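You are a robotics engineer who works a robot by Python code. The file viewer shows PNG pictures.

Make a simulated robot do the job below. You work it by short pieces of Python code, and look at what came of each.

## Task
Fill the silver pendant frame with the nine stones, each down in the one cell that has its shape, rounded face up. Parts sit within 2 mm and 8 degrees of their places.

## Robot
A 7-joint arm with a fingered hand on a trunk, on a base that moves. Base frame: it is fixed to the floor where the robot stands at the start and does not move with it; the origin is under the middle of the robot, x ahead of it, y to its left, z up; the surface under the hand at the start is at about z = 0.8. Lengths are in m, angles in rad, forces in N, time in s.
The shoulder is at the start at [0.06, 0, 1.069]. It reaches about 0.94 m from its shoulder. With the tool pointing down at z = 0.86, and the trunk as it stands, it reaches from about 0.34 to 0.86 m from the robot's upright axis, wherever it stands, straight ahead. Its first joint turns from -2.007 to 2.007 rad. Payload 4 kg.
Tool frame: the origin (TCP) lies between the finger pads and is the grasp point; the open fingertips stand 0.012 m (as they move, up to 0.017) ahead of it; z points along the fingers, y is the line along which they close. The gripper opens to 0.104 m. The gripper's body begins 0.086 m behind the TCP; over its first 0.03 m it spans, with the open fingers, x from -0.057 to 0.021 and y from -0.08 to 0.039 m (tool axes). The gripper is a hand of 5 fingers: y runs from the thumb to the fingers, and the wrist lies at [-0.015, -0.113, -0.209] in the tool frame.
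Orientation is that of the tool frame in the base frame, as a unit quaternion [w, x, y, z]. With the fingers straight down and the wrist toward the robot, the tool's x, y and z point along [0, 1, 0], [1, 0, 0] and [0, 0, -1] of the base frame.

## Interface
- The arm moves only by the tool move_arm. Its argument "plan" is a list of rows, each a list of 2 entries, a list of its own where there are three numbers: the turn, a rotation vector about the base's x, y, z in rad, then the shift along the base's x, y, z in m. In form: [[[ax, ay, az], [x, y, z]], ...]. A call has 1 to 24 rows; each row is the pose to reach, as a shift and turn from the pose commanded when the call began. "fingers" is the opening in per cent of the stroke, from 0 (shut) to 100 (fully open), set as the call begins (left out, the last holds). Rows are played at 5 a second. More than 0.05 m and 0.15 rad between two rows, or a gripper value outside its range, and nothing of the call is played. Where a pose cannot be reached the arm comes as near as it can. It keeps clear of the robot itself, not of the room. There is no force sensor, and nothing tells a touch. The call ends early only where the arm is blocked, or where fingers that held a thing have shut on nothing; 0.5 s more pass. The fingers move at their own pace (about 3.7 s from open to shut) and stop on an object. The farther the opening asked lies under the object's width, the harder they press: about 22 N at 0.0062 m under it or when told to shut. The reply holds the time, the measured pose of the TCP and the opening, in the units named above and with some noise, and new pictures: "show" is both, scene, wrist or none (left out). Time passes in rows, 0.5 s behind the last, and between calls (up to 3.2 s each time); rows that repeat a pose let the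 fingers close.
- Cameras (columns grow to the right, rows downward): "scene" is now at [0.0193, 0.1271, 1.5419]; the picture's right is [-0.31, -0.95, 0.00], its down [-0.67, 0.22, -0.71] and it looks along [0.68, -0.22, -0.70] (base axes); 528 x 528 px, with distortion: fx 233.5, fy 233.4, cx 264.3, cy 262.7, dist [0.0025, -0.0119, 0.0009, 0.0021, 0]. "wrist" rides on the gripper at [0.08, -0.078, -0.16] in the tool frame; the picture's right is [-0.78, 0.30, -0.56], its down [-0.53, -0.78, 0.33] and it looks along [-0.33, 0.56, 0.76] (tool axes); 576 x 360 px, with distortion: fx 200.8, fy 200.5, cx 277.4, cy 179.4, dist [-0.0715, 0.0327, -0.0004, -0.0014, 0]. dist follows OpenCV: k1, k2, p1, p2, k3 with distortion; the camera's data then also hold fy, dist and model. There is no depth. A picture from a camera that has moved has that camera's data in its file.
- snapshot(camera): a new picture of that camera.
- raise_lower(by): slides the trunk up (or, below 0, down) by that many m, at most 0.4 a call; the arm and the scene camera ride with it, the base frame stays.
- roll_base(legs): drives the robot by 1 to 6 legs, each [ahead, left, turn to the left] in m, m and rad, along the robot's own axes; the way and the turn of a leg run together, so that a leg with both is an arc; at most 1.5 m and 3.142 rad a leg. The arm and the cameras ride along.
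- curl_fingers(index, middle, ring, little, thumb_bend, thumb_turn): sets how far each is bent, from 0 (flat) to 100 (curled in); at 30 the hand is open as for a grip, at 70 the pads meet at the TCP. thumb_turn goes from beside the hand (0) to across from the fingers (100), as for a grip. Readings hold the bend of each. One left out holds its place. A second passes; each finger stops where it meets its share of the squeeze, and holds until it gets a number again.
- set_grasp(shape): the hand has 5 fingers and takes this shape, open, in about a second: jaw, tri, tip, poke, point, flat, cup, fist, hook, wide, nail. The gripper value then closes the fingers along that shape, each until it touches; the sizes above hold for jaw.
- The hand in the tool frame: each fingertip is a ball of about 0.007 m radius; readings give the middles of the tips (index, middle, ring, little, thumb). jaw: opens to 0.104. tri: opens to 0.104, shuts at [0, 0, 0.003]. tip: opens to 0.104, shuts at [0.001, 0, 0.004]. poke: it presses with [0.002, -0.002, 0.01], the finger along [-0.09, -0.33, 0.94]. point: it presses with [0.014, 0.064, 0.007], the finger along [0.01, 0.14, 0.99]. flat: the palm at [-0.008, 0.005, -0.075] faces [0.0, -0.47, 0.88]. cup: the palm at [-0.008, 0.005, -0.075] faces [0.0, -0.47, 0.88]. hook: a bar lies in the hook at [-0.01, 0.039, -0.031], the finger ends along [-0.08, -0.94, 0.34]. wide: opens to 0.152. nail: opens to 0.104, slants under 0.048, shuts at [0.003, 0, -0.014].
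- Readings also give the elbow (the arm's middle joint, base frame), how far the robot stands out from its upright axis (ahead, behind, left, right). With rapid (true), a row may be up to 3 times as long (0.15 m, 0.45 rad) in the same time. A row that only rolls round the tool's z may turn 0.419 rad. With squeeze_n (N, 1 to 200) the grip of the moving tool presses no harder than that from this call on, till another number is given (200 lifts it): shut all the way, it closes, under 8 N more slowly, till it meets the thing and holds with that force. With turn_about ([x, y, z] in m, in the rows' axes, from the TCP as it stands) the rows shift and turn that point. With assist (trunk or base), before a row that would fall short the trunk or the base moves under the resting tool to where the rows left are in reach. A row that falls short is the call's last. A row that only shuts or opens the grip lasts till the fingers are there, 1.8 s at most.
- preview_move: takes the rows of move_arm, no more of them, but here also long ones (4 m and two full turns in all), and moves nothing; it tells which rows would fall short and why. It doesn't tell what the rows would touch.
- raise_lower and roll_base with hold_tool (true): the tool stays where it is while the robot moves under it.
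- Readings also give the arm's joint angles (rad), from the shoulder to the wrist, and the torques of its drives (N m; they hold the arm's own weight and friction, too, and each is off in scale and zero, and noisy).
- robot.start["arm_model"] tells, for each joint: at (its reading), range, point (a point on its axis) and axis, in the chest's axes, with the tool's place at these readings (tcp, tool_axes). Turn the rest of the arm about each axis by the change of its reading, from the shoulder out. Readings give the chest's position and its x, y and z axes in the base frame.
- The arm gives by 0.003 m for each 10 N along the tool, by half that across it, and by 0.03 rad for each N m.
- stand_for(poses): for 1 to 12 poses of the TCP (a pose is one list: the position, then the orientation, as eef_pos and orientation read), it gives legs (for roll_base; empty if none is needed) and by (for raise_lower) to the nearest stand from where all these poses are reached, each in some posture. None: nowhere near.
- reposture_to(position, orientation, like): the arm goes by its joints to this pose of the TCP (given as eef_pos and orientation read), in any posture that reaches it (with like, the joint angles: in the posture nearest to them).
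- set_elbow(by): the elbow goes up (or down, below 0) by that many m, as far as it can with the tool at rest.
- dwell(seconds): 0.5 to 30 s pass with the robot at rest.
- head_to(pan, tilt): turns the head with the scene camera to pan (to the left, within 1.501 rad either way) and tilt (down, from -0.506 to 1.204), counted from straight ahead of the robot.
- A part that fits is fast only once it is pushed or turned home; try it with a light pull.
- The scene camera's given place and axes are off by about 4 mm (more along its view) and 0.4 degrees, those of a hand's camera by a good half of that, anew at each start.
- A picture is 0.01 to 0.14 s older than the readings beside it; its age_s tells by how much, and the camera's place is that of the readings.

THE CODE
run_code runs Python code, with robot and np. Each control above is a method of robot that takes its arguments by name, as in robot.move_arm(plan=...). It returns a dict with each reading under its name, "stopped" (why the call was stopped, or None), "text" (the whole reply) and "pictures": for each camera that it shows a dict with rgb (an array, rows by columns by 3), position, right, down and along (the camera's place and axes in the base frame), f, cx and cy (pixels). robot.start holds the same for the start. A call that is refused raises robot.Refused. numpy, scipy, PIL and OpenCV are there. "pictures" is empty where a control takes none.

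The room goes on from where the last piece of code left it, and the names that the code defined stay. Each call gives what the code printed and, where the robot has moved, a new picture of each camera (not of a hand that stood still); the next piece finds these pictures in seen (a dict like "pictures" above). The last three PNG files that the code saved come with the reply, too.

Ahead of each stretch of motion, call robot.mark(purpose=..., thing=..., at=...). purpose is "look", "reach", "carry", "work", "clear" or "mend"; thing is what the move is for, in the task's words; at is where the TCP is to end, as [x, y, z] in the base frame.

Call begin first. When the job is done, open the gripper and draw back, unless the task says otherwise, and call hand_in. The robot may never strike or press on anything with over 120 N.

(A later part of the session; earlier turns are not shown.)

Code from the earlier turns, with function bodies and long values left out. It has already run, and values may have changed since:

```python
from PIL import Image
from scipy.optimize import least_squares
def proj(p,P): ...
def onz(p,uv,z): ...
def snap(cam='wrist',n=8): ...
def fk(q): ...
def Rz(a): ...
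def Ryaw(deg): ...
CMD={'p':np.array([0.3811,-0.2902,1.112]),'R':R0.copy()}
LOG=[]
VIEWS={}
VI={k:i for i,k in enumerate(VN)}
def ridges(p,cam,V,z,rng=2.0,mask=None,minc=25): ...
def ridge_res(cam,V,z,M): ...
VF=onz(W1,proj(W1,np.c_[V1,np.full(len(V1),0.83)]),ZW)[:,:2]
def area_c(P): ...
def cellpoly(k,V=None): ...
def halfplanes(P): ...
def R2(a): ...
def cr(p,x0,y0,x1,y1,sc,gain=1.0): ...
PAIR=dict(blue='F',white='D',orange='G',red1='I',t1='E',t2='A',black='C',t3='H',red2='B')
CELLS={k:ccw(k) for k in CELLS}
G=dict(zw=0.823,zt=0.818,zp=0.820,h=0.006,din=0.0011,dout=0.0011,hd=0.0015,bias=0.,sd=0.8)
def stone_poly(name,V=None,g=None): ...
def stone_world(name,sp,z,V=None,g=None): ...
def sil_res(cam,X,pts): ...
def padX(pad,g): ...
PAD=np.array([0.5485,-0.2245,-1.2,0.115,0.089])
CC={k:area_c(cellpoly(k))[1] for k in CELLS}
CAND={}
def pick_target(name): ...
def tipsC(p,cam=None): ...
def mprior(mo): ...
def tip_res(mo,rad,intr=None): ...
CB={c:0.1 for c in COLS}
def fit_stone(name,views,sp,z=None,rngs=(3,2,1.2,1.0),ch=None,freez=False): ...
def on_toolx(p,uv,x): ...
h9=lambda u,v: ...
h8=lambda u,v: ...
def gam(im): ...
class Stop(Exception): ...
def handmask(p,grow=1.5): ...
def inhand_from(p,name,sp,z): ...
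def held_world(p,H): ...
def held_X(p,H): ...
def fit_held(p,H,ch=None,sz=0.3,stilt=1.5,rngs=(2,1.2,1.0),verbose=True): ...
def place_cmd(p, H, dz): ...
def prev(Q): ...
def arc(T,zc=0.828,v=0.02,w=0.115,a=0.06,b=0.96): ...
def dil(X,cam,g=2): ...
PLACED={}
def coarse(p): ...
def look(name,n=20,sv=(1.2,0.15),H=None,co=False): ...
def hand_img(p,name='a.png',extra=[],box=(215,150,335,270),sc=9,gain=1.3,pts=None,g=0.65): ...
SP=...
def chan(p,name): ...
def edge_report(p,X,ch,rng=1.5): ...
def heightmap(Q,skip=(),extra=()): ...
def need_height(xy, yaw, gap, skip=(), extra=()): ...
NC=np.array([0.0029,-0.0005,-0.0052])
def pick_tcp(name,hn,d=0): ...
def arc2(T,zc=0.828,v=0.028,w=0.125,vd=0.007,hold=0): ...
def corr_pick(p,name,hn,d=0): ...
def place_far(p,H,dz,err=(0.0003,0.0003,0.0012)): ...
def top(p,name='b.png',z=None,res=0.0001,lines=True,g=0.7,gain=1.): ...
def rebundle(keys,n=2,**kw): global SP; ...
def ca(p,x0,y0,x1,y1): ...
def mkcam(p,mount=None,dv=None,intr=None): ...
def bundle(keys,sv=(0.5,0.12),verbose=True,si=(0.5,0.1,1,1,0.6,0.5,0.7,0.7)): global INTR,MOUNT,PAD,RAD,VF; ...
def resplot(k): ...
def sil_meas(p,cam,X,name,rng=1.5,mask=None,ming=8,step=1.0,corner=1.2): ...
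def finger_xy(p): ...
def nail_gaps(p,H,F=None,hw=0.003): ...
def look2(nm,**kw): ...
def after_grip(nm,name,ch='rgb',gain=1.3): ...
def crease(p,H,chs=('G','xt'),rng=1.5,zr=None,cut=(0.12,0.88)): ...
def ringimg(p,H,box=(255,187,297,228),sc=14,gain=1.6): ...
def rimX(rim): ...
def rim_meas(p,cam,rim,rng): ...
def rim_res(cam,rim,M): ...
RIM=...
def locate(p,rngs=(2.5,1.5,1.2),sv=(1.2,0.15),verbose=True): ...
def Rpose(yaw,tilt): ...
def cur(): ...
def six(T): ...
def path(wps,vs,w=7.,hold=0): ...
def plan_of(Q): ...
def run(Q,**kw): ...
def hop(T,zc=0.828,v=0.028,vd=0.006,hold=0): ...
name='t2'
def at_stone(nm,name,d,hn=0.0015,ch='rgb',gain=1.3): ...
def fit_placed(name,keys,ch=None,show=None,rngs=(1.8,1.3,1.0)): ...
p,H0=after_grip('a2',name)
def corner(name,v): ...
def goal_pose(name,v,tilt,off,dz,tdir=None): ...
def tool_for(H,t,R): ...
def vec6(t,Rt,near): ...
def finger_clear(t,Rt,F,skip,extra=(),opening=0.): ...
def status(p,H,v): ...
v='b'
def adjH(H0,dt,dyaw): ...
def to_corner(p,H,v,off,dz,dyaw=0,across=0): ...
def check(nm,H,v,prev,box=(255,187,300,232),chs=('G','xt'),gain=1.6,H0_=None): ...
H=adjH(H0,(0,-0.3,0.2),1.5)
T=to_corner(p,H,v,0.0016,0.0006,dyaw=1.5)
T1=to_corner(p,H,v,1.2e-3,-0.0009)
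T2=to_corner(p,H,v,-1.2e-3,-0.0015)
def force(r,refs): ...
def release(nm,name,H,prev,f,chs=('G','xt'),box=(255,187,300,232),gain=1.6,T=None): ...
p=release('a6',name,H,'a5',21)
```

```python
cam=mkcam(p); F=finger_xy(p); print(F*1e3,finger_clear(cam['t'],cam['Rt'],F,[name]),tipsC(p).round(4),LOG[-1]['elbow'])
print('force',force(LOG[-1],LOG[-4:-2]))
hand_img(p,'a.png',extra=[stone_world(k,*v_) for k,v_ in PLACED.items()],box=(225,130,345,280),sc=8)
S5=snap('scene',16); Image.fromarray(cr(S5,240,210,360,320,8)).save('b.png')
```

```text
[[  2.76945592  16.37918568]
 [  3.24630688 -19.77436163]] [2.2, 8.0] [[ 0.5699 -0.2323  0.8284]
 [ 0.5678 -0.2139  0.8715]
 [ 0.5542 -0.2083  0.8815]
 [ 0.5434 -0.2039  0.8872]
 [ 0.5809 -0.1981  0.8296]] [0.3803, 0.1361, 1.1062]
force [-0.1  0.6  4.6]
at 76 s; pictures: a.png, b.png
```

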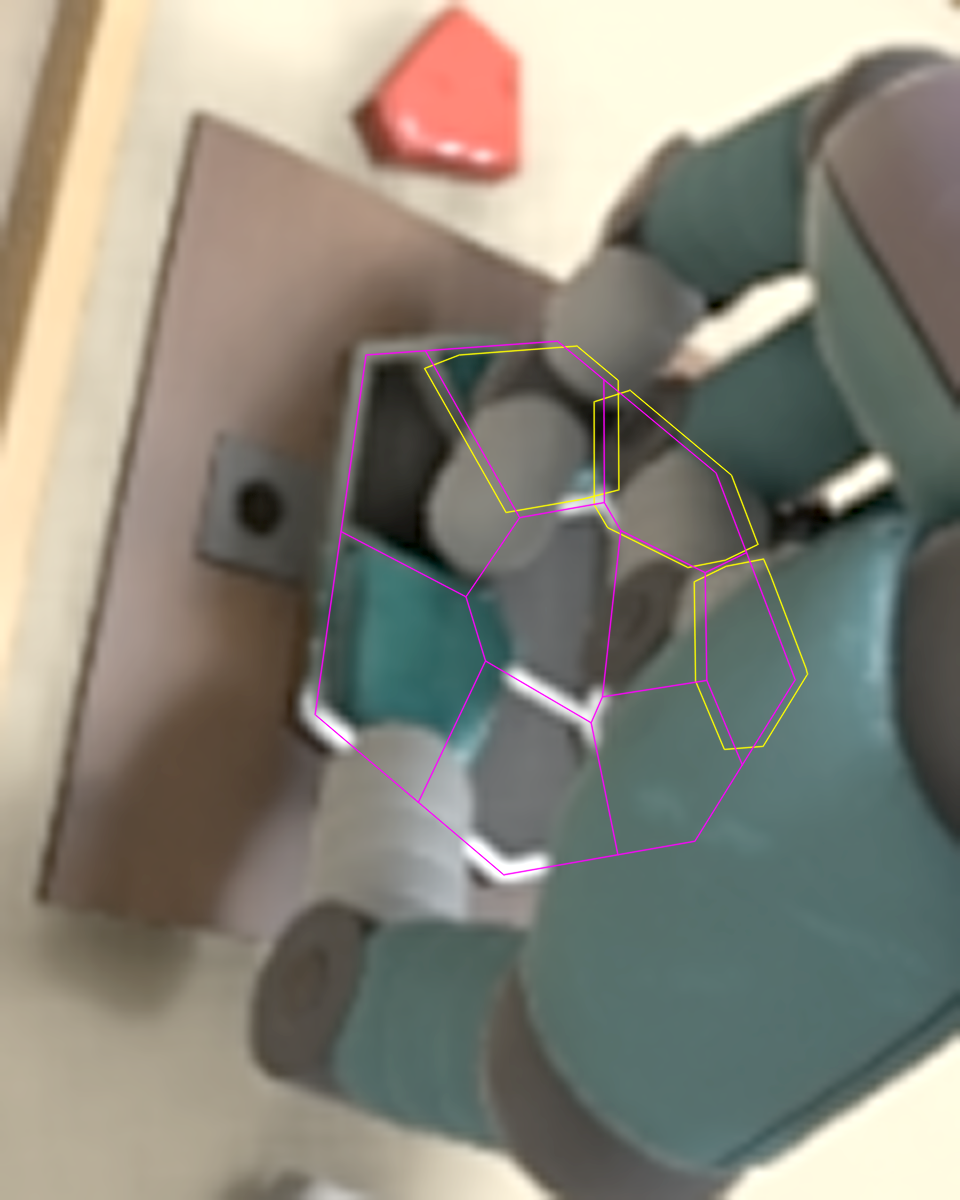

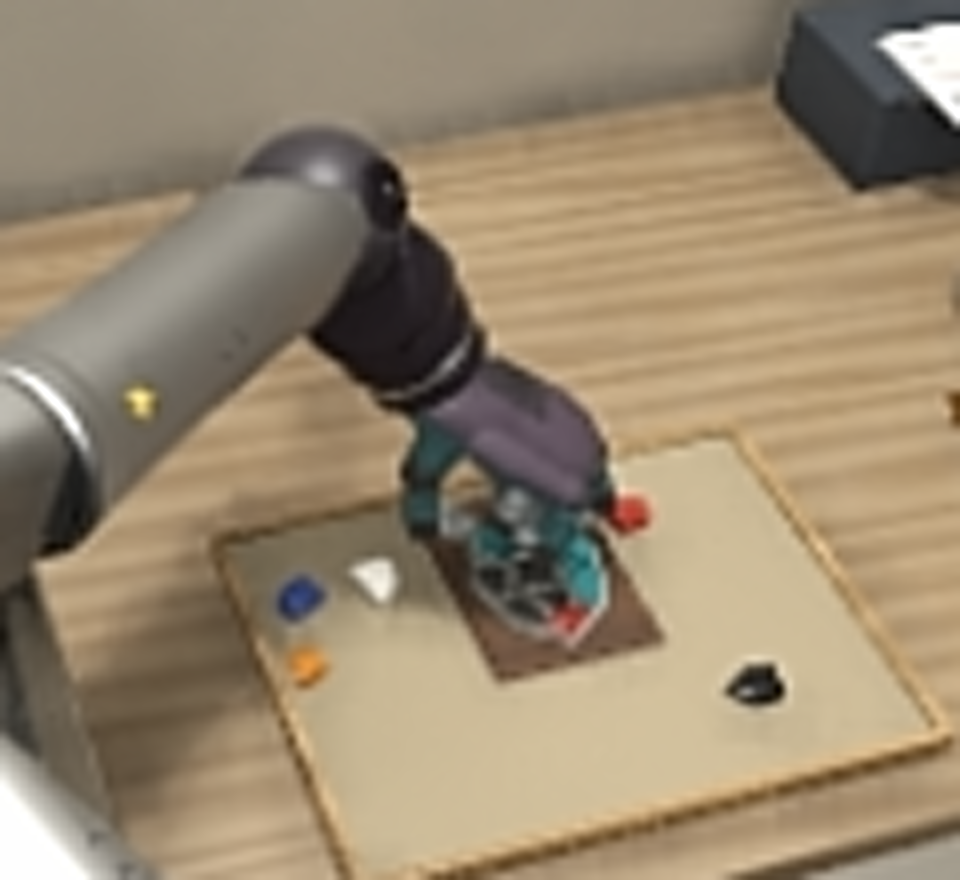

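```python
def measure(p,rng=1.5):
    cam=mkcam(p); m=p.get('mask'); fm=m if p.get('fmask') is None else p['fmask']
    p['mr']=ridges(p,cam,VF,G['zw'],rng,fm,minc=10).reshape(-1,7)
    p['mp']=sil_meas(p,cam,padX(PAD,G),'pad',rng,m,step=3,corner=3)
    p['ms']={k:sil_meas(p,cam,stone_world(k,SP[k],G['zt']),k,rng,m) for k in p['stones']}
_locate=locate
def locate(p,rngs=(2.5,1.5,1.2),sv=(1.2,0.15),verbose=True):
    _locate(p,rngs,sv,verbose)
    if len(p['mr'])>15:   # last: slide sideways so that the frame itself fits
        d0=p['dv'].copy(); r=least_squares(lambda x:np.r_[ridge_res(mkcam(p,None,d0+np.r_[x,0,0,0,0]),VF,G['zw'],p['mr'])/0.25,x/0.15],np.zeros(2),loss='soft_l1')
        p['dv']=d0+np.r_[r.x,0,0,0,0]
        if verbose: print('  frame-only shift',r.x.round(2),'ridge',np.median(abs(r.fun[:-2]*0.25)).round(3))
for k in('a3','a4','a5','a6'): locate(VIEWS[k]); status(VIEWS[k],H,v)
PLACED['t1']=(np.r_[CC['E']+[0.0005,-0.0002],0],G['zw']-0.0022)
fit_placed('t2',['a6'],rngs=(2.5,1.5,1))
hand_img(p,'a.png',box=(235,160,315,250),sc=11)
def nudge_pose(name,edge,dist,yaw,hn,F,along=0.,finger=1):
    P=stone_poly(name); L=CELLS[PAIR[name]]; i=(L+L).index(edge) if edge in L+L else (L+L).index(edge[::-1]); n,o=halfplanes(P)
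    c=CC[PAIR[name]]+n[i]*(o[i]+dist)+along*np.array([-n[i,1],n[i,0]])
    return np.r_[np.r_[c,G['zw']+hn]-Ryaw(yaw)@np.r_[F[finger],NC[2]],yaw,0,0]
Fc=np.array([[0.003,0.0085],[0.003,-0.0095]])
for dist in(0.0115,0.0046):
    T=nudge_pose(name,'np',dist,-110,0.001,Fc); print(T,finger_clear(T[:3],Ryaw(T[3]),Fc,[],[name]))
```

```text
dv [ 1.88 -0.41 -0.39 -0.03  0.02 -0.04] n 44 371 ridge 0.109 cost 0.27 stone pts {'blue': 58, 'orange': 36, 'black': 0, 'red2': 60}
  frame-only shift [-0.11 -0.14] ridge 0.076
corner off: xyz [-0.58 -0.09  3.4 ] along -0.3 across -0.51 turn -1.73 base z {'n': 6.7, 'p': 5.7, 'o': 4.9, 'b': 3.4, 'a': 5.1}
dv [-0.69  1.85 -0.59 -0.02 -0.01 -0.08] n 52 365 ridge 0.122 cost 0.28 stone pts {'blue': 58, 'orange': 33, 'black': 0, 'red2': 59}
  frame-only shift [-0.12 -0.04] ridge 0.102
corner off: xyz [-0.89  1.23  0.92] along -1.51 across 0.08 turn -0.26 base z {'n': 4.1, 'p': 3.3, 'o': 2.5, 'b': 0.9, 'a': 2.5}
dv [ 0.58  0.32  0.88 -0.15 -0.02 -0.08] n 26 327 ridge 0.158 cost 0.27 stone pts {'blue': 53, 'orange': 27, 'black': 0, 'red2': 59}
  frame-only shift [-0.2  -0.01] ridge 0.049
corner off: xyz [-0.2   0.01 -0.05] along -0.13 across -0.15 turn -0.26 base z {'n': 3.0, 'p': 2.3, 'o': 1.5, 'b': -0.0, 'a': 1.4}
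dv [ 0.6   0.38  0.84 -0.17 -0.   -0.05] n 28 326 ridge 0.375 cost 0.37 stone pts {'blue': 51, 'orange': 27, 'black': 0, 'red2': 59}
  frame-only shift [-0.41  0.38] ridge 0.037
corner off: xyz [ 0.16  0.29 -0.59] along -0.13 across 0.31 turn -0.2 base z {'n': 2.5, 'p': 1.7, 'o': 1.0, 'b': -0.6, 'a': 0.9}
t2 dx,dy,dz,rx,ry,rz,bias [-0.8   1.13  2.74  0.82  1.15  3.81 -0.01] sd [1.3 0.5 1.5 4.2 4.2 2.1] n [34] mad 0.15 base corners vs wall top [ 0.  -0.1 -0.2 -0.6 -0.3]
[   0.54764011   -0.2153392     0.81214378 -110.            0.
    0.        ] [4.6, 5.5]
[   0.5539183    -0.21820177    0.81214378 -110.            0.
    0.        ] [3.7, -3.6]
at 76 s; pictures: a.png
```

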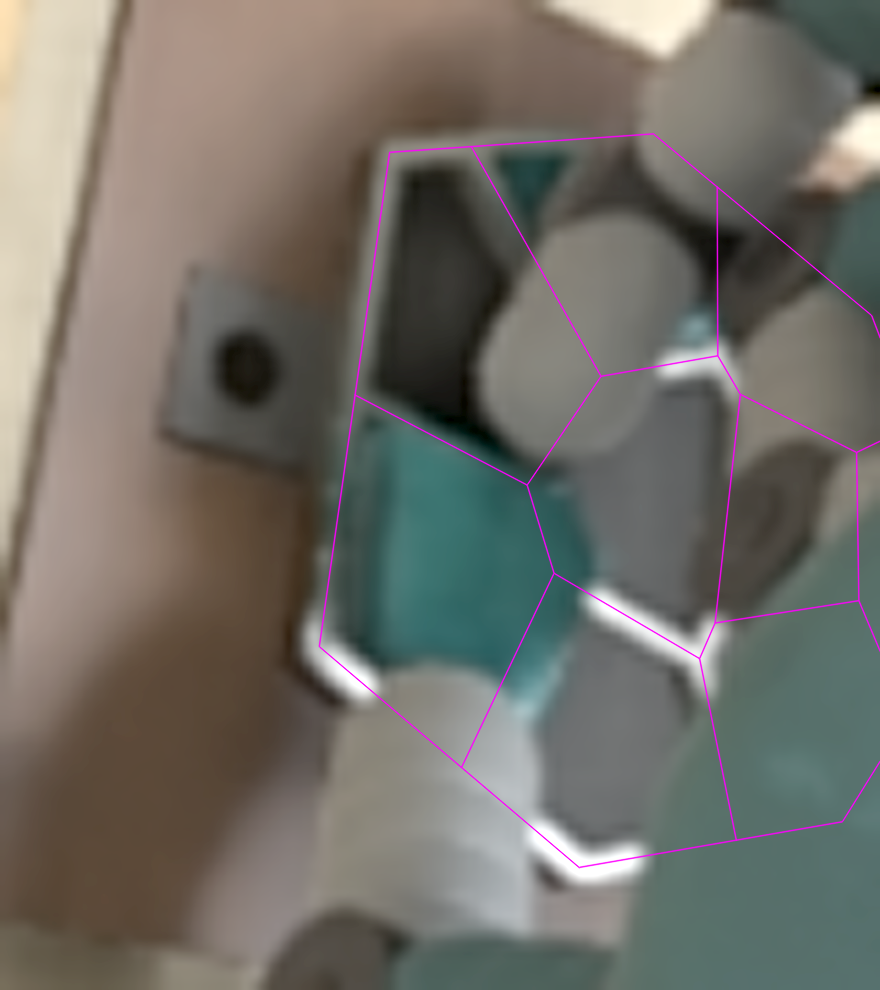

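```python
T=nudge_pose(name,'np',0.012,-113,0.0012,Fc)-[0.001,-0.0004,0.0004,0,0,0]
robot.mark(purpose='mend',thing='turquoise stone in the top left cell',at=T[:3].tolist())
c=cur(); A=c+[0,0,0.009,0,0,0]; B=T+[0,0,0.010,0,0,0]
r=run(path([A],0.005)); 
r=run(path([(A+B)/2+[0,0,0.001,0,0,0],B,T],[0.008,0.008,0.004]),fingers=3)
PLACED[name]=(np.r_[CC['A'],0],G['zw']-0.001)
p=look2('a7',co=True); F=finger_xy(p); print(F*1e3)
Hs=inhand_from(p,name,np.r_[CC['A'],0],G['zw']-0.003); crease(p,Hs,rng=2.5)
fit_placed('t2',['a6','a7'],rngs=(2.5,1.5,1))
hand_img(p,'a.png',extra=[stone_world(name,np.r_[CC['A'],0],G['zw']-0.003)],box=(225,150,305,240),sc=11);
```

```text
t 77.1 stopped None pos [0.5711, -0.2149, 0.8225] err mm [1.4 0.4 0.3] rot err deg [ 0.08 -0.    0.01] w 0.0229
  bend [72.0, 94.0, 98.0, 98.0, 50.0, 100.0] tips [[0.0025, 0.0187, -0.0142], [-0.0086, -0.0029, -0.0504], [-0.0252, -0.0047, -0.0603], [-0.0371, -0.0071, -0.0658], [0.0029, -0.0201, -0.0142]] 
  q [-0.403, 1.459, -1.33, 1.29, 0.81, 1.187, 1.162] tau [0.26, -19.42, -8.1, -1.52, -0.65, -0.06, 0.03] chest [0.0017, -0.0005, 1.0697] base [-0.0001, -0.0015, 0.005]
t 78.9 stopped None pos [0.5466, -0.2143, 0.8126] err mm [0.8 0.1 0.7] rot err deg [ 0.    0.   -0.07] w 0.0041
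  bend [75.0, 93.0, 95.0, 96.0, 50.0, 100.0] tips [[0.0044, 0.009, -0.0135], [-0.008, -0.004, -0.047], [-0.0253, -0.0076, -0.0552], [-0.037, -0.0083, -0.0627], [0.0033, -0.01, -0.0146]] 
  q [-0.496, 1.503, -1.358, 1.429, 0.848, 1.105, 1.271] tau [0.0, -17.12, -8.56, -0.55, -0.65, -0.15, 0.04] chest [0.0015, -0.0003, 1.0695] base [-0.0001, -0.0015, 0.005]
settled err mm [ 1.59 -1.26  0.87] deg [ 0.02 -0.1   0.01]
[-0.5  2.   0.   0.   0.   0. ]
dv [-0.53  1.41 -0.39 -0.22  0.14 -0.19] n 74 385 ridge 0.179 cost 0.53 stone pts {'blue': 37, 'orange': 19, 'black': 0, 'red2': 66}
  frame-only shift [-0.1   0.38] ridge 0.112
vision tcp [ 0.5467 -0.2139  0.8124] err [0.96 0.52 0.48] rot [-0.19  0.05 -0.18]
[[ 4.22892854  8.70404265]
 [ 3.07735728 -9.32595236]]
   G np: k=10 off=2.34 ang=-0.1 sd=0.07 | po: k=6 off=2.17 ang=6.0 sd=0.03 | ob: k=18 off=0.13 ang=0.1 sd=0.14 | ba: k=22 off=-1.11 ang=-0.2 sd=0.06 | an: k=12 off=-0.95 ang=20.2 sd=0.37
   xt np: k=4 off=2.30 ang=0.6 sd=0.08 | po: k=8 off=2.10 ang=5.2 sd=0.07 | ob: k=18 off=-0.41 ang=6.9 sd=0.06 | ba: k=22 off=-0.91 ang=0.5 sd=0.08 | an: k=17 off=0.26 ang=2.2 sd=0.23
t2 dx,dy,dz,rx,ry,rz,bias [-1.61  0.98  1.84  1.36  4.59  3.51 -0.01] sd [0.8 0.3 0.9 4.3 3.2 1.7] n [35, 41] mad 0.17 base corners vs wall top [-0.5 -0.3 -0.7 -2.1 -1.7]
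at 79 s; pictures: scene, wrist, a.png
```

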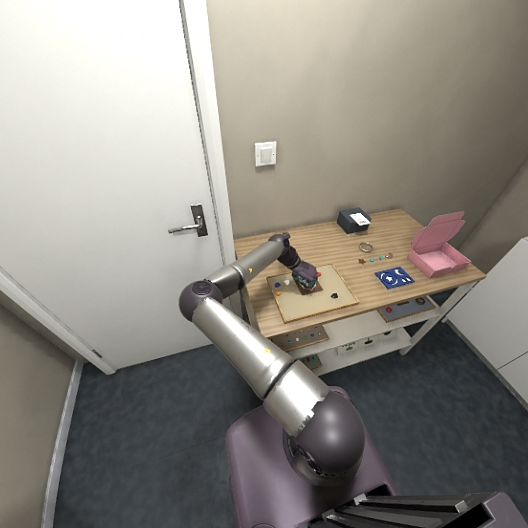

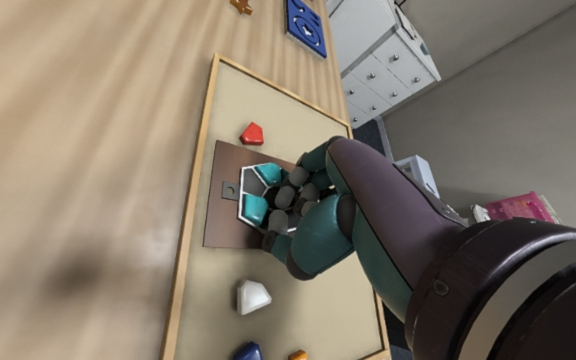

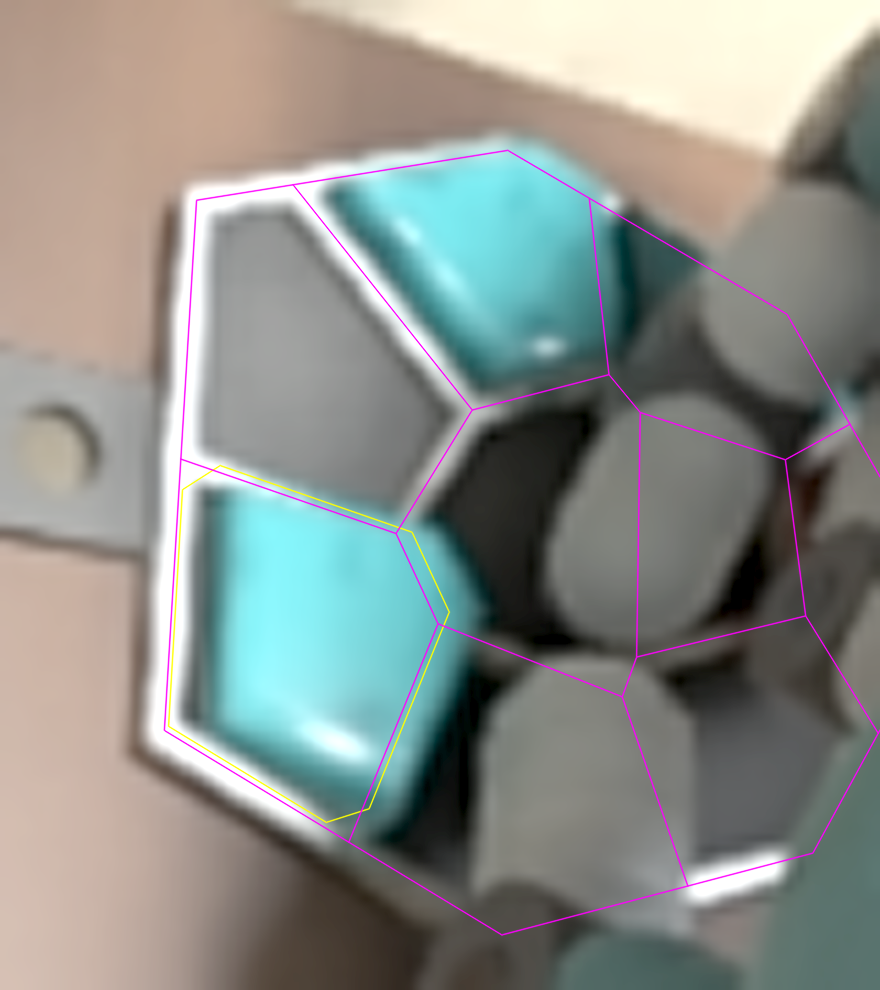

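```python
PIN=onz(mkcam(VIEWS['h1']),proj(mkcam(VIEWS['h1']),np.array([[0.5875,-0.229,G['zw']]])),G['zw']-0.002)[0,:2]; print(PIN,VF[VI['b']])
FRTOT=np.zeros(3)
def VFm(x): return (VF-PIN)@R2(np.radians(x[2])).T+PIN+x[:2]*1e-3
def frame_fit(p,rngs=(2,1.3,1.2),sv=(1.2,0.15),sf=(0.7,0.7,1.5)):
    x=np.r_[p.get('dv',np.zeros(6)),0,0,0]
    for rng in rngs:
        cam=mkcam(p,None,x[:6]); m=p['mask']; mr=ridges(p,cam,VFm(x[6:]),G['zw'],rng,p['fmask'],minc=10).reshape(-1,7); XP=padX(PAD,G)
        mp=sil_meas(p,cam,XP,'pad',rng,m,step=3,corner=3); XS={k:stone_world(k,SP[k],G['zt']) for k in p['stones'] if k!='white'}; ms={k:sil_meas(p,cam,X,k,rng,m) for k,X in XS.items()}; mm=rim_meas(p,cam,RIM,rng)
        def f(x):
            cam=mkcam(p,None,x[:6])
            r=np.concatenate([ridge_res(cam,VFm(x[6:]),G['zw'],mr)/0.18,(sil_res(cam,XP,mp)-G['bias'])/0.4,rim_res(cam,RIM,mm)/0.45]+[(sil_res(cam,XS[n],a)-CB[n.rstrip('123')])/(0.9 if n=='black' else 0.5) for n,a in ms.items() if len(a)])
            return np.r_[np.sign(r)*np.sqrt(np.log1p(r*r) if rng<2 else 2*(np.sqrt(1+r*r)-1)),x[:3]/sv[0],x[3:6]/sv[1],x[6:]/sf]
        r=least_squares(f,x); x=r.x
    print('frame shift at pin mm, turn deg',x[6:].round(2),'dv',x[:6].round(2),'n',len(mr),'ridge',np.median(abs(ridge_res(mkcam(p,None,x[:6]),VFm(x[6:]),G['zw'],mr))).round(3) if len(mr) else None,'cost',np.mean(r.fun**2).round(2)); return x
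def move_frame(x):
    global VF
    VF=VFm(x); FRTOT[:]+=x; CC.update({k:area_c(cellpoly(k))[1] for k in CELLS})
    for k,(sp_,z) in list(PLACED.items()): PLACED[k]=(np.r_[R2(np.radians(x[2]))@(sp_[:2]-PIN)+PIN+x[:2]*1e-3,sp_[2]],z)
    for k in SP: SP[k]=SP[k]-[0,0,x[2]]
    for k in CAND:
        for g in CAND[k]:
            g['phi']+=x[2]
            for e in('q1','q2','c1','c2'): g[e]=R2(np.radians(x[2]))@g[e]
for k in('h1','h8','h13','a1','a2','a3','a4','a5','a6','a7'): print(k,end=' '); x=frame_fit(VIEWS[k])
```

```text
[ 0.58919481 -0.22927332] [ 0.5825494  -0.22909805]
h1 frame shift at pin mm, turn deg [-0.21  0.03  0.11] dv [-1.12  0.59  0.02  0.15  0.04  0.13] n 239 ridge 0.045 cost 0.19
h8 frame shift at pin mm, turn deg [-0.2  -0.04  0.29] dv [ 0.32 -0.28 -0.8  -0.16  0.08  0.1 ] n 173 ridge 0.066 cost 0.22
h13 frame shift at pin mm, turn deg [0.07 0.16 0.13] dv [-0.57 -0.64 -0.21 -0.06  0.14  0.03] n 175 ridge 0.069 cost 0.24
a1 frame shift at pin mm, turn deg [-0.12  0.18 -0.11] dv [-0.63  1.43 -0.62 -0.07 -0.07 -0.01] n 216 ridge 0.05 cost 0.21
a2 frame shift at pin mm, turn deg [-0.08  0.21 -0.09] dv [-1.25  0.52 -1.09 -0.04 -0.12 -0.03] n 223 ridge 0.06 cost 0.21
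a3 frame shift at pin mm, turn deg [ 0.27  0.15 -0.23] dv [ 1.97 -0.34 -0.48 -0.04  0.06  0.  ] n 43 ridge 0.044 cost 0.21
a4 frame shift at pin mm, turn deg [ 0.31 -0.01 -0.2 ] dv [-0.54  1.82 -0.62  0.01  0.02 -0.06] n 53 ridge 0.082 cost 0.23
a5 frame shift at pin mm, turn deg [ 0.43 -0.11 -0.2 ] dv [ 0.75  0.25  0.9  -0.11 -0.02 -0.07] n 29 ridge 0.053 cost 0.21
a6 frame shift at pin mm, turn deg [ 0.43 -0.46  0.59] dv [ 0.75  0.29  0.88 -0.12 -0.01 -0.05] n 32 ridge 0.094 cost 0.23
a7 frame shift at pin mm, turn deg [ 0.39 -0.49 -0.06] dv [-0.25  1.2  -0.33 -0.1   0.16 -0.17] n 76 ridge 0.084 cost 0.35
at 79 s; pictures: none, as the robot has not moved
```

```python
move_frame(np.array([0.33,-0.5,0.])); p=VIEWS['a7']; locate(p); cam=mkcam(p)
Tn=nudge_pose(name,'np',0.0049,CMD['yaw'],0.0010,F); T=cur(); T[:3]+=Tn[:3]-cam['t']; print((T-cur())*1e3)
r=run(path([T],0.0015))
p=look2('a8',co=True); F=finger_xy(p); print(F*1e3,force(LOG[-1],LOG[-2:-1])); frame_fit(p)
Hs=inhand_from(p,name,np.r_[CC['A'],0],G['zw']-0.003); crease(p,Hs,rng=2.5)
hand_img(p,'a.png',extra=[stone_world(name,np.r_[CC['A'],0],G['zw']-0.003)],box=(225,150,305,240),sc=11);
```

```text
dv [-0.28  1.19 -0.32 -0.1   0.15 -0.17] n 76 388 ridge 0.083 cost 0.35 stone pts {'blue': 38, 'orange': 17, 'black': 0, 'red2': 66}
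  frame-only shift [-0.02  0.13] ridge 0.129
[ 6.49655585 -3.71133589 -0.34590853  0.          0.          0.        ]
t 80.2 stopped None pos [0.5517, -0.2171, 0.8139] err mm [-0.6  1.   2.3] rot err deg [-0.11  0.02 -0.07] w 0.0036
  bend [75.0, 93.0, 95.0, 96.0, 50.0, 100.0] tips [[0.0027, 0.0096, -0.0129], [-0.008, -0.004, -0.047], [-0.0253, -0.0076, -0.0552], [-0.0361, -0.0086, -0.0623], [0.0033, -0.01, -0.0146]] 
  q [-0.483, 1.506, -1.358, 1.407, 0.845, 1.112, 1.278] tau [1.39, -17.29, -8.04, -1.23, -0.59, -0.64, 0.12] chest [0.0013, -0.0001, 1.0696] base [-0.0001, -0.0015, 0.005]
settled err mm [-1.69 -0.36  0.74] deg [-0.05 -0.   -0.15]
[1. 2. 0. 0. 0. 0.]
dv [ 0.95  1.39  0.04 -0.09  0.05 -0.01] n 35 324 ridge 0.059 cost 0.22 stone pts {'blue': 29, 'orange': 11, 'black': 0, 'red2': 65}
  frame-only shift [-0.04 -0.01] ridge 0.06
vision tcp [ 0.5515 -0.2171  0.8124] err [-0.78  1.02  0.78] rot [-0.15  0.05 -0.17]
[[ 4.12559166  8.15722072]
 [ 3.10986132 -9.44932879]] [-1.6  2.2  1.8]
frame shift at pin mm, turn deg [ 0.16 -0.1  -0.29] dv [ 1.    1.37  0.03 -0.08  0.06 -0.02] n 35 ridge 0.064 cost 0.21
   G np: k=15 off=0.16 ang=2.1 sd=0.30 | po: k=7 off=0.10 ang=-0.0 sd=0.00 | ob: k=18 off=0.13 ang=-2.2 sd=0.13 | ba: k=22 off=-0.62 ang=7.4 sd=0.41 | an: k=16 off=-1.60 ang=-3.0 sd=0.39
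   xt np: k=15 off=0.27 ang=4.4 sd=0.21 | po: k=7 off=-0.01 ang=-4.7 sd=0.20 | ob: k=18 off=-0.11 ang=-0.2 sd=0.05 | ba: k=22 off=0.30 ang=-3.5 sd=0.11 | an: k=16 off=1.35 ang=-6.6 sd=0.42
at 80 s; pictures: scene, wrist, a.png
```

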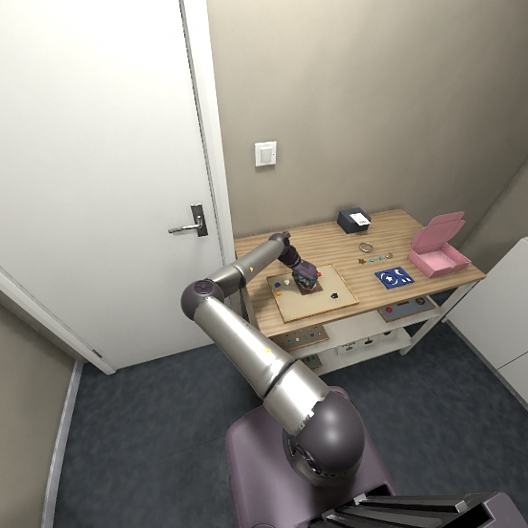

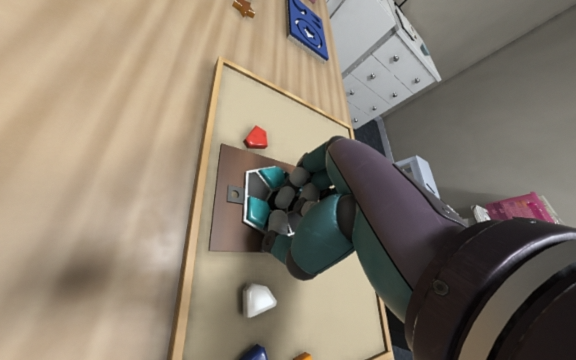

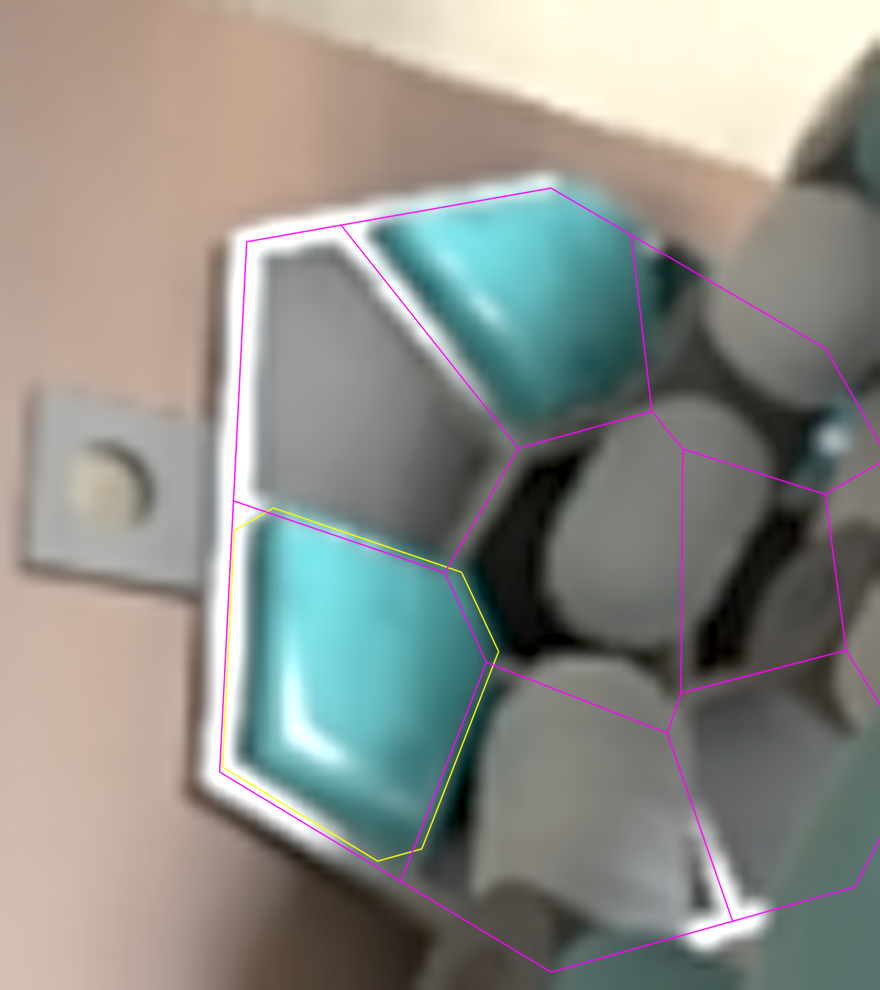

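```python
PLACED['t2']=(np.r_[CC['A'],0],G['zw']-0.003)
def _und(ch):
    S,L=np.meshgrid(np.arange(0,0.045,0.0005),np.arange(-0.01,0.0101,0.0005),indexing='ij'); U=np.full(S.shape,1.); ch=np.array(ch)*1e-3
    for s_ in np.linspace(0,ch[-1,0],25):
        z=np.interp(s_,ch[:,0],ch[:,1]); r_=np.interp(s_,ch[:,0],ch[:,2]); d=r_*r_-(S-0.0054-s_)**2-L**2; U=np.minimum(U,np.where(d>0,z-np.sqrt(np.abs(d)),1))
    U=np.minimum(U,np.where((abs(L)<0.0045)&(S<0.013),S*0.25,1)); m=U<0.5; return S[m],L[m],U[m]
UND=[_und([(0,8.3,6.8),(14,13.8,7.8),(30,28,8.5)]),_und([(0,9.3,7.9),(21,17.5,10)])]
def finger_clear(t,Rt,F,skip,extra=(),opening=0.):
    out=[]
    for f,sg,(S,L,U) in zip(F,(1,-1),UND):
        X=np.c_[f[0]+L,f[1]+sg*(opening+S-0.0054),NC[2]-U]@Rt.T+t
        out.append(round(float((X[:,2]-G['zt']-heightmap(X[:,:2],skip,extra)).min()*1e3),1))
    return out
def nominal(name,g,d,hn,ptilt=0.):
    yaw=g['phi']+d; u=np.array([np.cos(np.radians(yaw)),np.sin(np.radians(yaw))]); Rt=Rpose(yaw,ptilt*np.array([-u[1],u[0]]))
    t=np.r_[(g['q1']+g['q2'])/2,hn]-Rt@NC; w=g['w']/2+0.0054
    return dict(name=name,t=-Rt.T@t,R=Rt.T),np.array([[NC[0],NC[1]+w],[NC[0],NC[1]-w]])
def corner(name,v):
    P=stone_poly(name); L=CELLS[PAIR[name]]; n,_=halfplanes(P)
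    if len(v)==1: i=L.index(v); d=n[i]+n[i-1]; return P[i],d/np.linalg.norm(d)
    i=(L+L).index(v) if v in L+L else (L+L).index(v[::-1]); j=(i+1)%len(L); d=n[i-1]+n[j]; return (P[i]+P[j])/2,d/np.linalg.norm(d)
def survey(name,gi,d,extra,vs,hn=0.002,tilts=(7,12)):
    g=CAND[name][gi]; Hn,Fn=nominal(name,g,d,hn); sp=SP[name]
    print(name,'place yaw',round(g['phi']+d),'pick yaw',round(g['phi']+d+sp[2]),'pick clear',finger_clear(*tool_for(Hn,np.r_[sp[:2],G['zt']],Rz(np.radians(sp[2]))),Fn,[name]+list(extra),(),0.0035),'level, base at wall top',finger_clear(*tool_for(Hn,np.r_[CC[PAIR[name]],G['zw']],np.eye(3)),Fn,[name],extra))
    for v_ in vs:
        c,dd=corner(name,v_); print('   ',v_,'dir',round(np.degrees(np.arctan2(dd[1],dd[0]))),[(tl,)+tuple(finger_clear(*tool_for(Hn,*goal_pose(name,v_,tl,0,-0.001)),Fn,[name],extra,op) for op in(0,0.0025)) for tl in tilts])
survey('white',0,-180,[],['rs','ut','o'])
survey('black',0,0,[],['l','n','p']); survey('black',0,0,['white'],['l','n','m'])
survey('red2',0,-180,[],['b','q','cd']); survey('red2',0,-180,['white','black'],['b','c','cd'],tilts=(12,16))
survey('orange',1,-180,['white','black','red2'],['t','v'],tilts=(12,16)); survey('orange',0,0,['blue'],['t','s'],tilts=(12,16))
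survey('blue',0,0,['white','black'],['l','j','ut','v']); survey('blue',0,0,['white','black','orange'],['l','j','k'],tilts=(12,16))
```

```text
white place yaw -16 pick yaw -90 pick clear [2.0, -0.5] level, base at wall top [2.0, 2.0]
    rs dir -126 [(7, [2.5, 1.7], [3.3, 1.8]), (12, [3.5, 2.2], [5.0, 1.6])]
    ut dir 126 [(7, [3.8, 1.7], [3.6, 1.0]), (12, [6.0, 0.5], [5.4, -0.2])]
    o dir -2 [(7, [1.5, 3.7], [1.1, 3.8]), (12, [1.6, 5.8], [1.1, 5.7])]
black place yaw 72 pick yaw -5 pick clear [2.0, 2.0] level, base at wall top [2.1, 2.1]
    l dir 152 [(7, [2.8, 3.2], [2.5, 3.0]), (12, [3.8, 4.5], [3.5, 4.3])]
    n dir 20 [(7, [1.3, 2.9], [1.8, 3.5]), (12, [1.5, 4.1], [2.6, 4.6])]
    p dir -64 [(7, [3.0, 1.2], [3.3, 0.8]), (12, [4.5, -0.4], [4.7, -1.0])]
black place yaw 72 pick yaw -5 pick clear [2.0, 2.0] level, base at wall top [2.1, -2.7]
    l dir 152 [(7, [2.8, -1.5], [2.5, -2.1]), (12, [3.8, -0.0], [3.5, -0.7])]
    n dir 20 [(7, [1.3, -1.6], [1.8, -2.2]), (12, [1.5, -0.0], [2.6, -0.7])]
    m dir 84 [(7, [1.2, -0.5], [0.7, -1.2]), (12, [1.1, 1.8], [0.5, 1.1])]
red2 place yaw -16 pick yaw 90 pick clear [-1.5, 2.0] level, base at wall top [2.0, 2.0]
    b dir 39 [(7, [1.2, 2.7], [1.7, 3.4]), (12, [1.4, 3.9], [2.2, 5.0])]
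    q dir -174 [(7, [4.0, 1.4], [3.8, 0.9]), (12, [6.2, 1.4], [5.9, 0.8])]
    cd dir -68 [(7, [2.1, 4.0], [1.6, 3.6]), (12, [2.6, 5.6], [2.1, 5.4])]
red2 place yaw -16 pick yaw 90 pick clear [-1.5, 2.0] level, base at wall top [2.0, -2.9]
    b dir 39 [(12, [1.4, -0.5], [2.2, -1.1]), (16, [1.5, 0.6], [2.8, -0.0])]
    c dir -35 [(12, [2.0, 2.9], [1.4, 2.3]), (16, [2.2, 5.4], [1.6, 4.7])]
    cd dir -68 [(12, [2.6, 2.0], [2.1, 1.3]), (16, [2.9, 3.8], [2.4, 3.1])]
orange place yaw -84 pick yaw 7 pick clear [2.0, 2.0] level, base at wall top [-1.9, 2.0]
    t dir 51 [(12, [2.2, 2.2], [1.6, 1.7]), (16, [3.8, 2.5], [3.1, 3.5])]
    v dir 145 [(12, [0.1, 1.2], [-0.5, 3.5]), (16, [1.1, 1.2], [0.4, 2.7])]
orange place yaw 0 pick yaw 91 pick clear [-1.1, 2.0] level, base at wall top [2.0, -1.7]
    t dir 51 [(12, [2.1, 1.4], [2.8, 0.8]), (16, [2.5, 2.8], [1.6, 2.1])]
    s dir -51 [(12, [1.6, 0.7], [4.4, 0.1]), (16, [1.8, 1.8], [3.8, 1.2])]
blue place yaw 104 pick yaw 17 pick clear [2.0, 2.0] level, base at wall top [2.1, 2.1]
    l dir 62 [(7, [1.5, 3.1], [5.6, 3.7]), (12, [1.7, 4.7], [5.7, 4.7])]
    j dir 179 [(7, [1.8, 2.6], [6.2, 4.3]), (12, [2.4, 3.6], [6.7, 3.4])]
    ut dir -26 [(7, [3.1, 1.3], [3.0, 0.6]), (12, [4.5, 0.0], [4.3, -0.6])]
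    v dir -108 [(7, [3.3, 0.6], [3.4, -0.1]), (12, [4.8, -1.0], [5.0, -1.6])]
blue place yaw 104 pick yaw 17 pick clear [2.0, 2.0] level, base at wall top [2.1, -2.7]
    l dir 62 [(12, [1.7, 0.6], [5.7, -0.1]), (16, [1.9, 2.0], [5.8, 1.4])]
    j dir 179 [(12, [2.4, -1.0], [6.7, -1.6]), (16, [2.8, -0.2], [7.1, -0.8])]
    k dir 123 [(12, [0.9, 1.0], [4.9, 0.3]), (16, [0.8, 2.6], [4.4, 2.0])]
at 80 s; pictures: none, as the robot has not moved
```

```python
name='black'; T=pick_tcp(name,0.0028,0)-np.array([-0.0008,0.0003,0.001,0]); print(T)
robot.mark(purpose='reach',thing='black stone for the left cell',at=T[:3].tolist())
Q=hop(T,zc=0.828)
c=cur(); Q0=path([c+[-0.002,0.0005,0.009,0,0,0]],0.005); run(Q0)
T6=six(T); B=T6+0.012*(cur()-T6); B[2]=0.82; Mid=(cur()+B)/2; Mid[2]=0.834
r=run(path([Mid,B,T6],[0.028,0.022,0.006]),fingers=25)
p,T=at_stone('c1',name,0,hn=0.0018,gain=2.5); top(p); frame_fit(p);
```

```text
[ 0.45267275 -0.30475302  0.80718019 -5.45584203]
t 80.9 stopped None pos [0.5509, -0.2169, 0.8207] err mm [0.6 0.7 0.1] rot err deg [-0.02 -0.11 -0.07] w 0.0048
  bend [75.0, 93.0, 95.0, 96.0, 50.0, 100.0] tips [[0.0042, 0.0087, -0.0144], [-0.008, -0.004, -0.047], [-0.0253, -0.0076, -0.0552], [-0.0361, -0.0086, -0.0623], [0.0033, -0.01, -0.0146]] 
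  q [-0.485, 1.491, -1.365, 1.415, 0.838, 1.115, 1.269] tau [-0.09, -18.33, -8.53, -0.58, -0.77, -0.14, 0.0] chest [0.0015, -0.0003, 1.0695] base [-0.0001, -0.0015, 0.005]
t 86.2 stopped None pos [0.4537, -0.3043, 0.8075] err mm [1.  0.5 0.3] rot err deg [-0.06  0.41 -0.3 ] w 0.0261
  bend [71.0, 93.0, 95.0, 96.0, 50.0, 100.0] tips [[0.0023, 0.0199, -0.0133], [-0.008, -0.004, -0.047], [-0.0253, -0.0076, -0.0552], [-0.0361, -0.0086, -0.0623], [0.0015, -0.0212, -0.0153]] 
  q [1.34, 0.89, 0.648, 1.859, -0.01, 0.073, -0.897] tau [-0.57, -16.26, 3.53, -3.62, 0.2, -0.58, 0.08] chest [0.0014, -0.0002, 1.0693] base [-0.0001, -0.0015, 0.005]
settled err mm [-0.27 -0.43  1.01] deg [ 0.02  0.32 -0.17]
dv [-0.67  0.93 -0.95  0.12 -0.07  0.  ] n 159 434 ridge 0.047 cost 0.14 stone pts {'blue': 7, 'orange': 25, 'red2': 53}
  frame-only shift [ 0.05 -0.  ] ridge 0.043
vision tcp [ 0.4518 -0.3043  0.8072] err [-0.88  0.5   0.06] rot [ 0.14  0.24 -0.17]
black fit [ 451.74 -298.81  -79.06   -0.  ] n [66] mad 0.08 mean -0.03
was [ 451.8  -298.52  -77.46]
correction [-0.15 -0.49 -0.06 -1.43]
frame shift at pin mm, turn deg [-0.2  -0.03 -0.1 ] dv [-0.75  1.04 -1.1   0.11 -0.11 -0.04] n 160 ridge 0.037 cost 0.11
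at 86 s; pictures: scene, wrist, a.png, b.png
```

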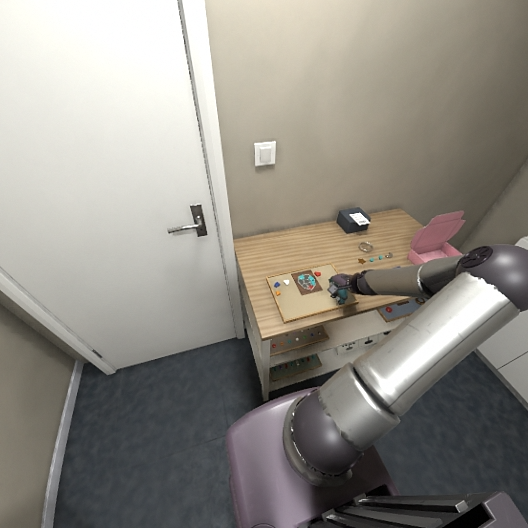

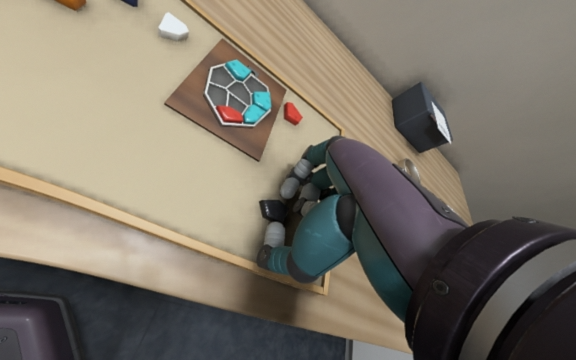

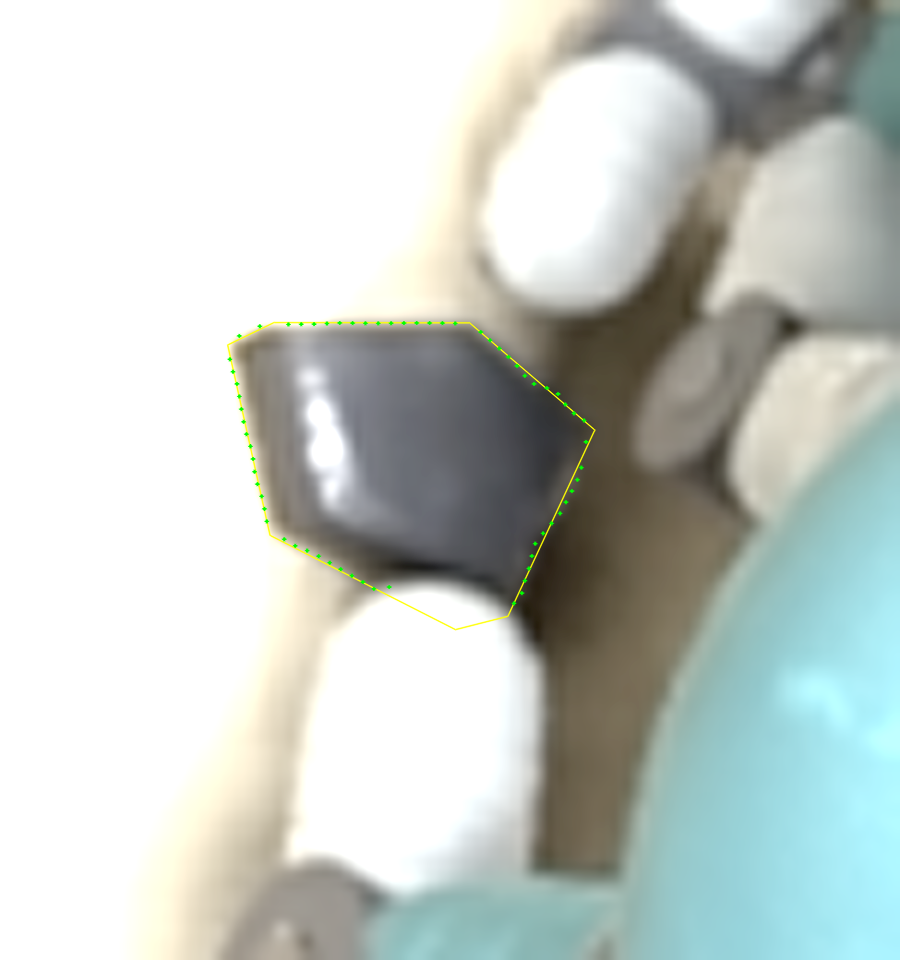

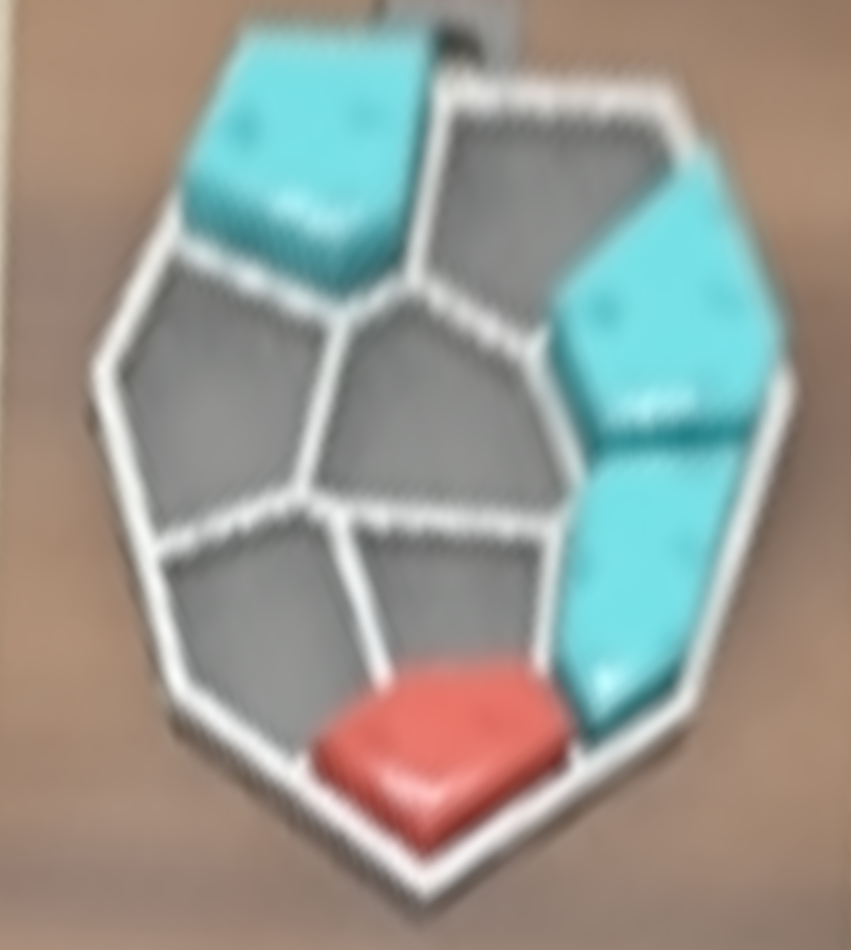

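```python
fit_placed('t2',['a8','c1'],show='a.png'); fit_placed('t1',['a7','a8','c1']); fit_placed('red1',['c1']); fit_placed('t3',['c1'])
hand_img(p,'b.png',extra=[stone_world(k,np.r_[CC[PAIR[k]],0],G['zw']-0.003) for k in PLACED]+[stone_world('red2',SP['red2'],G['zt'])],box=(198,50,310,135),sc=11,gain=1,g=1);
```

```text
t2 dx,dy,dz,rx,ry,rz,bias [ 0.36  0.19  0.52  0.01 -2.82  1.37 -0.02] sd [0.1 0.1 0.2 1.4 1.9 0.9] n [32, 27] mad 0.1 base corners vs wall top [-2.7 -3.  -2.9 -2.1 -2. ]
t1 dx,dy,dz,rx,ry,rz,bias [ 0.64 -0.37  0.46 -0.3  -0.28  0.51 -0.04] sd [0.1 0.1 0.2 1.6 1.8 0.8] n [36, 29, 29] mad 0.12 base corners vs wall top [-2.6 -2.6 -2.6 -2.5 -2.4]
red1 dx,dy,dz,rx,ry,rz,bias [-0.23 -0.24  0.46 -1.99 -1.07  0.15  0.04] sd [1.  0.3 1.  3.5 4.4 2.5] n [29] mad 0.08 base corners vs wall top [-3.  -2.8 -2.1 -2.1 -2.6]
t3 dx,dy,dz,rx,ry,rz,bias [ 0.07 -0.08 -0.15  3.13  0.8   0.34 -0.02] sd [0.9 0.5 1.  3.6 5.8 2.5] n [14] mad 0.13 base corners vs wall top [-2.9 -2.6 -2.7 -3.2 -3.9 -3.1]
at 86 s; pictures: a.png, b.png
```

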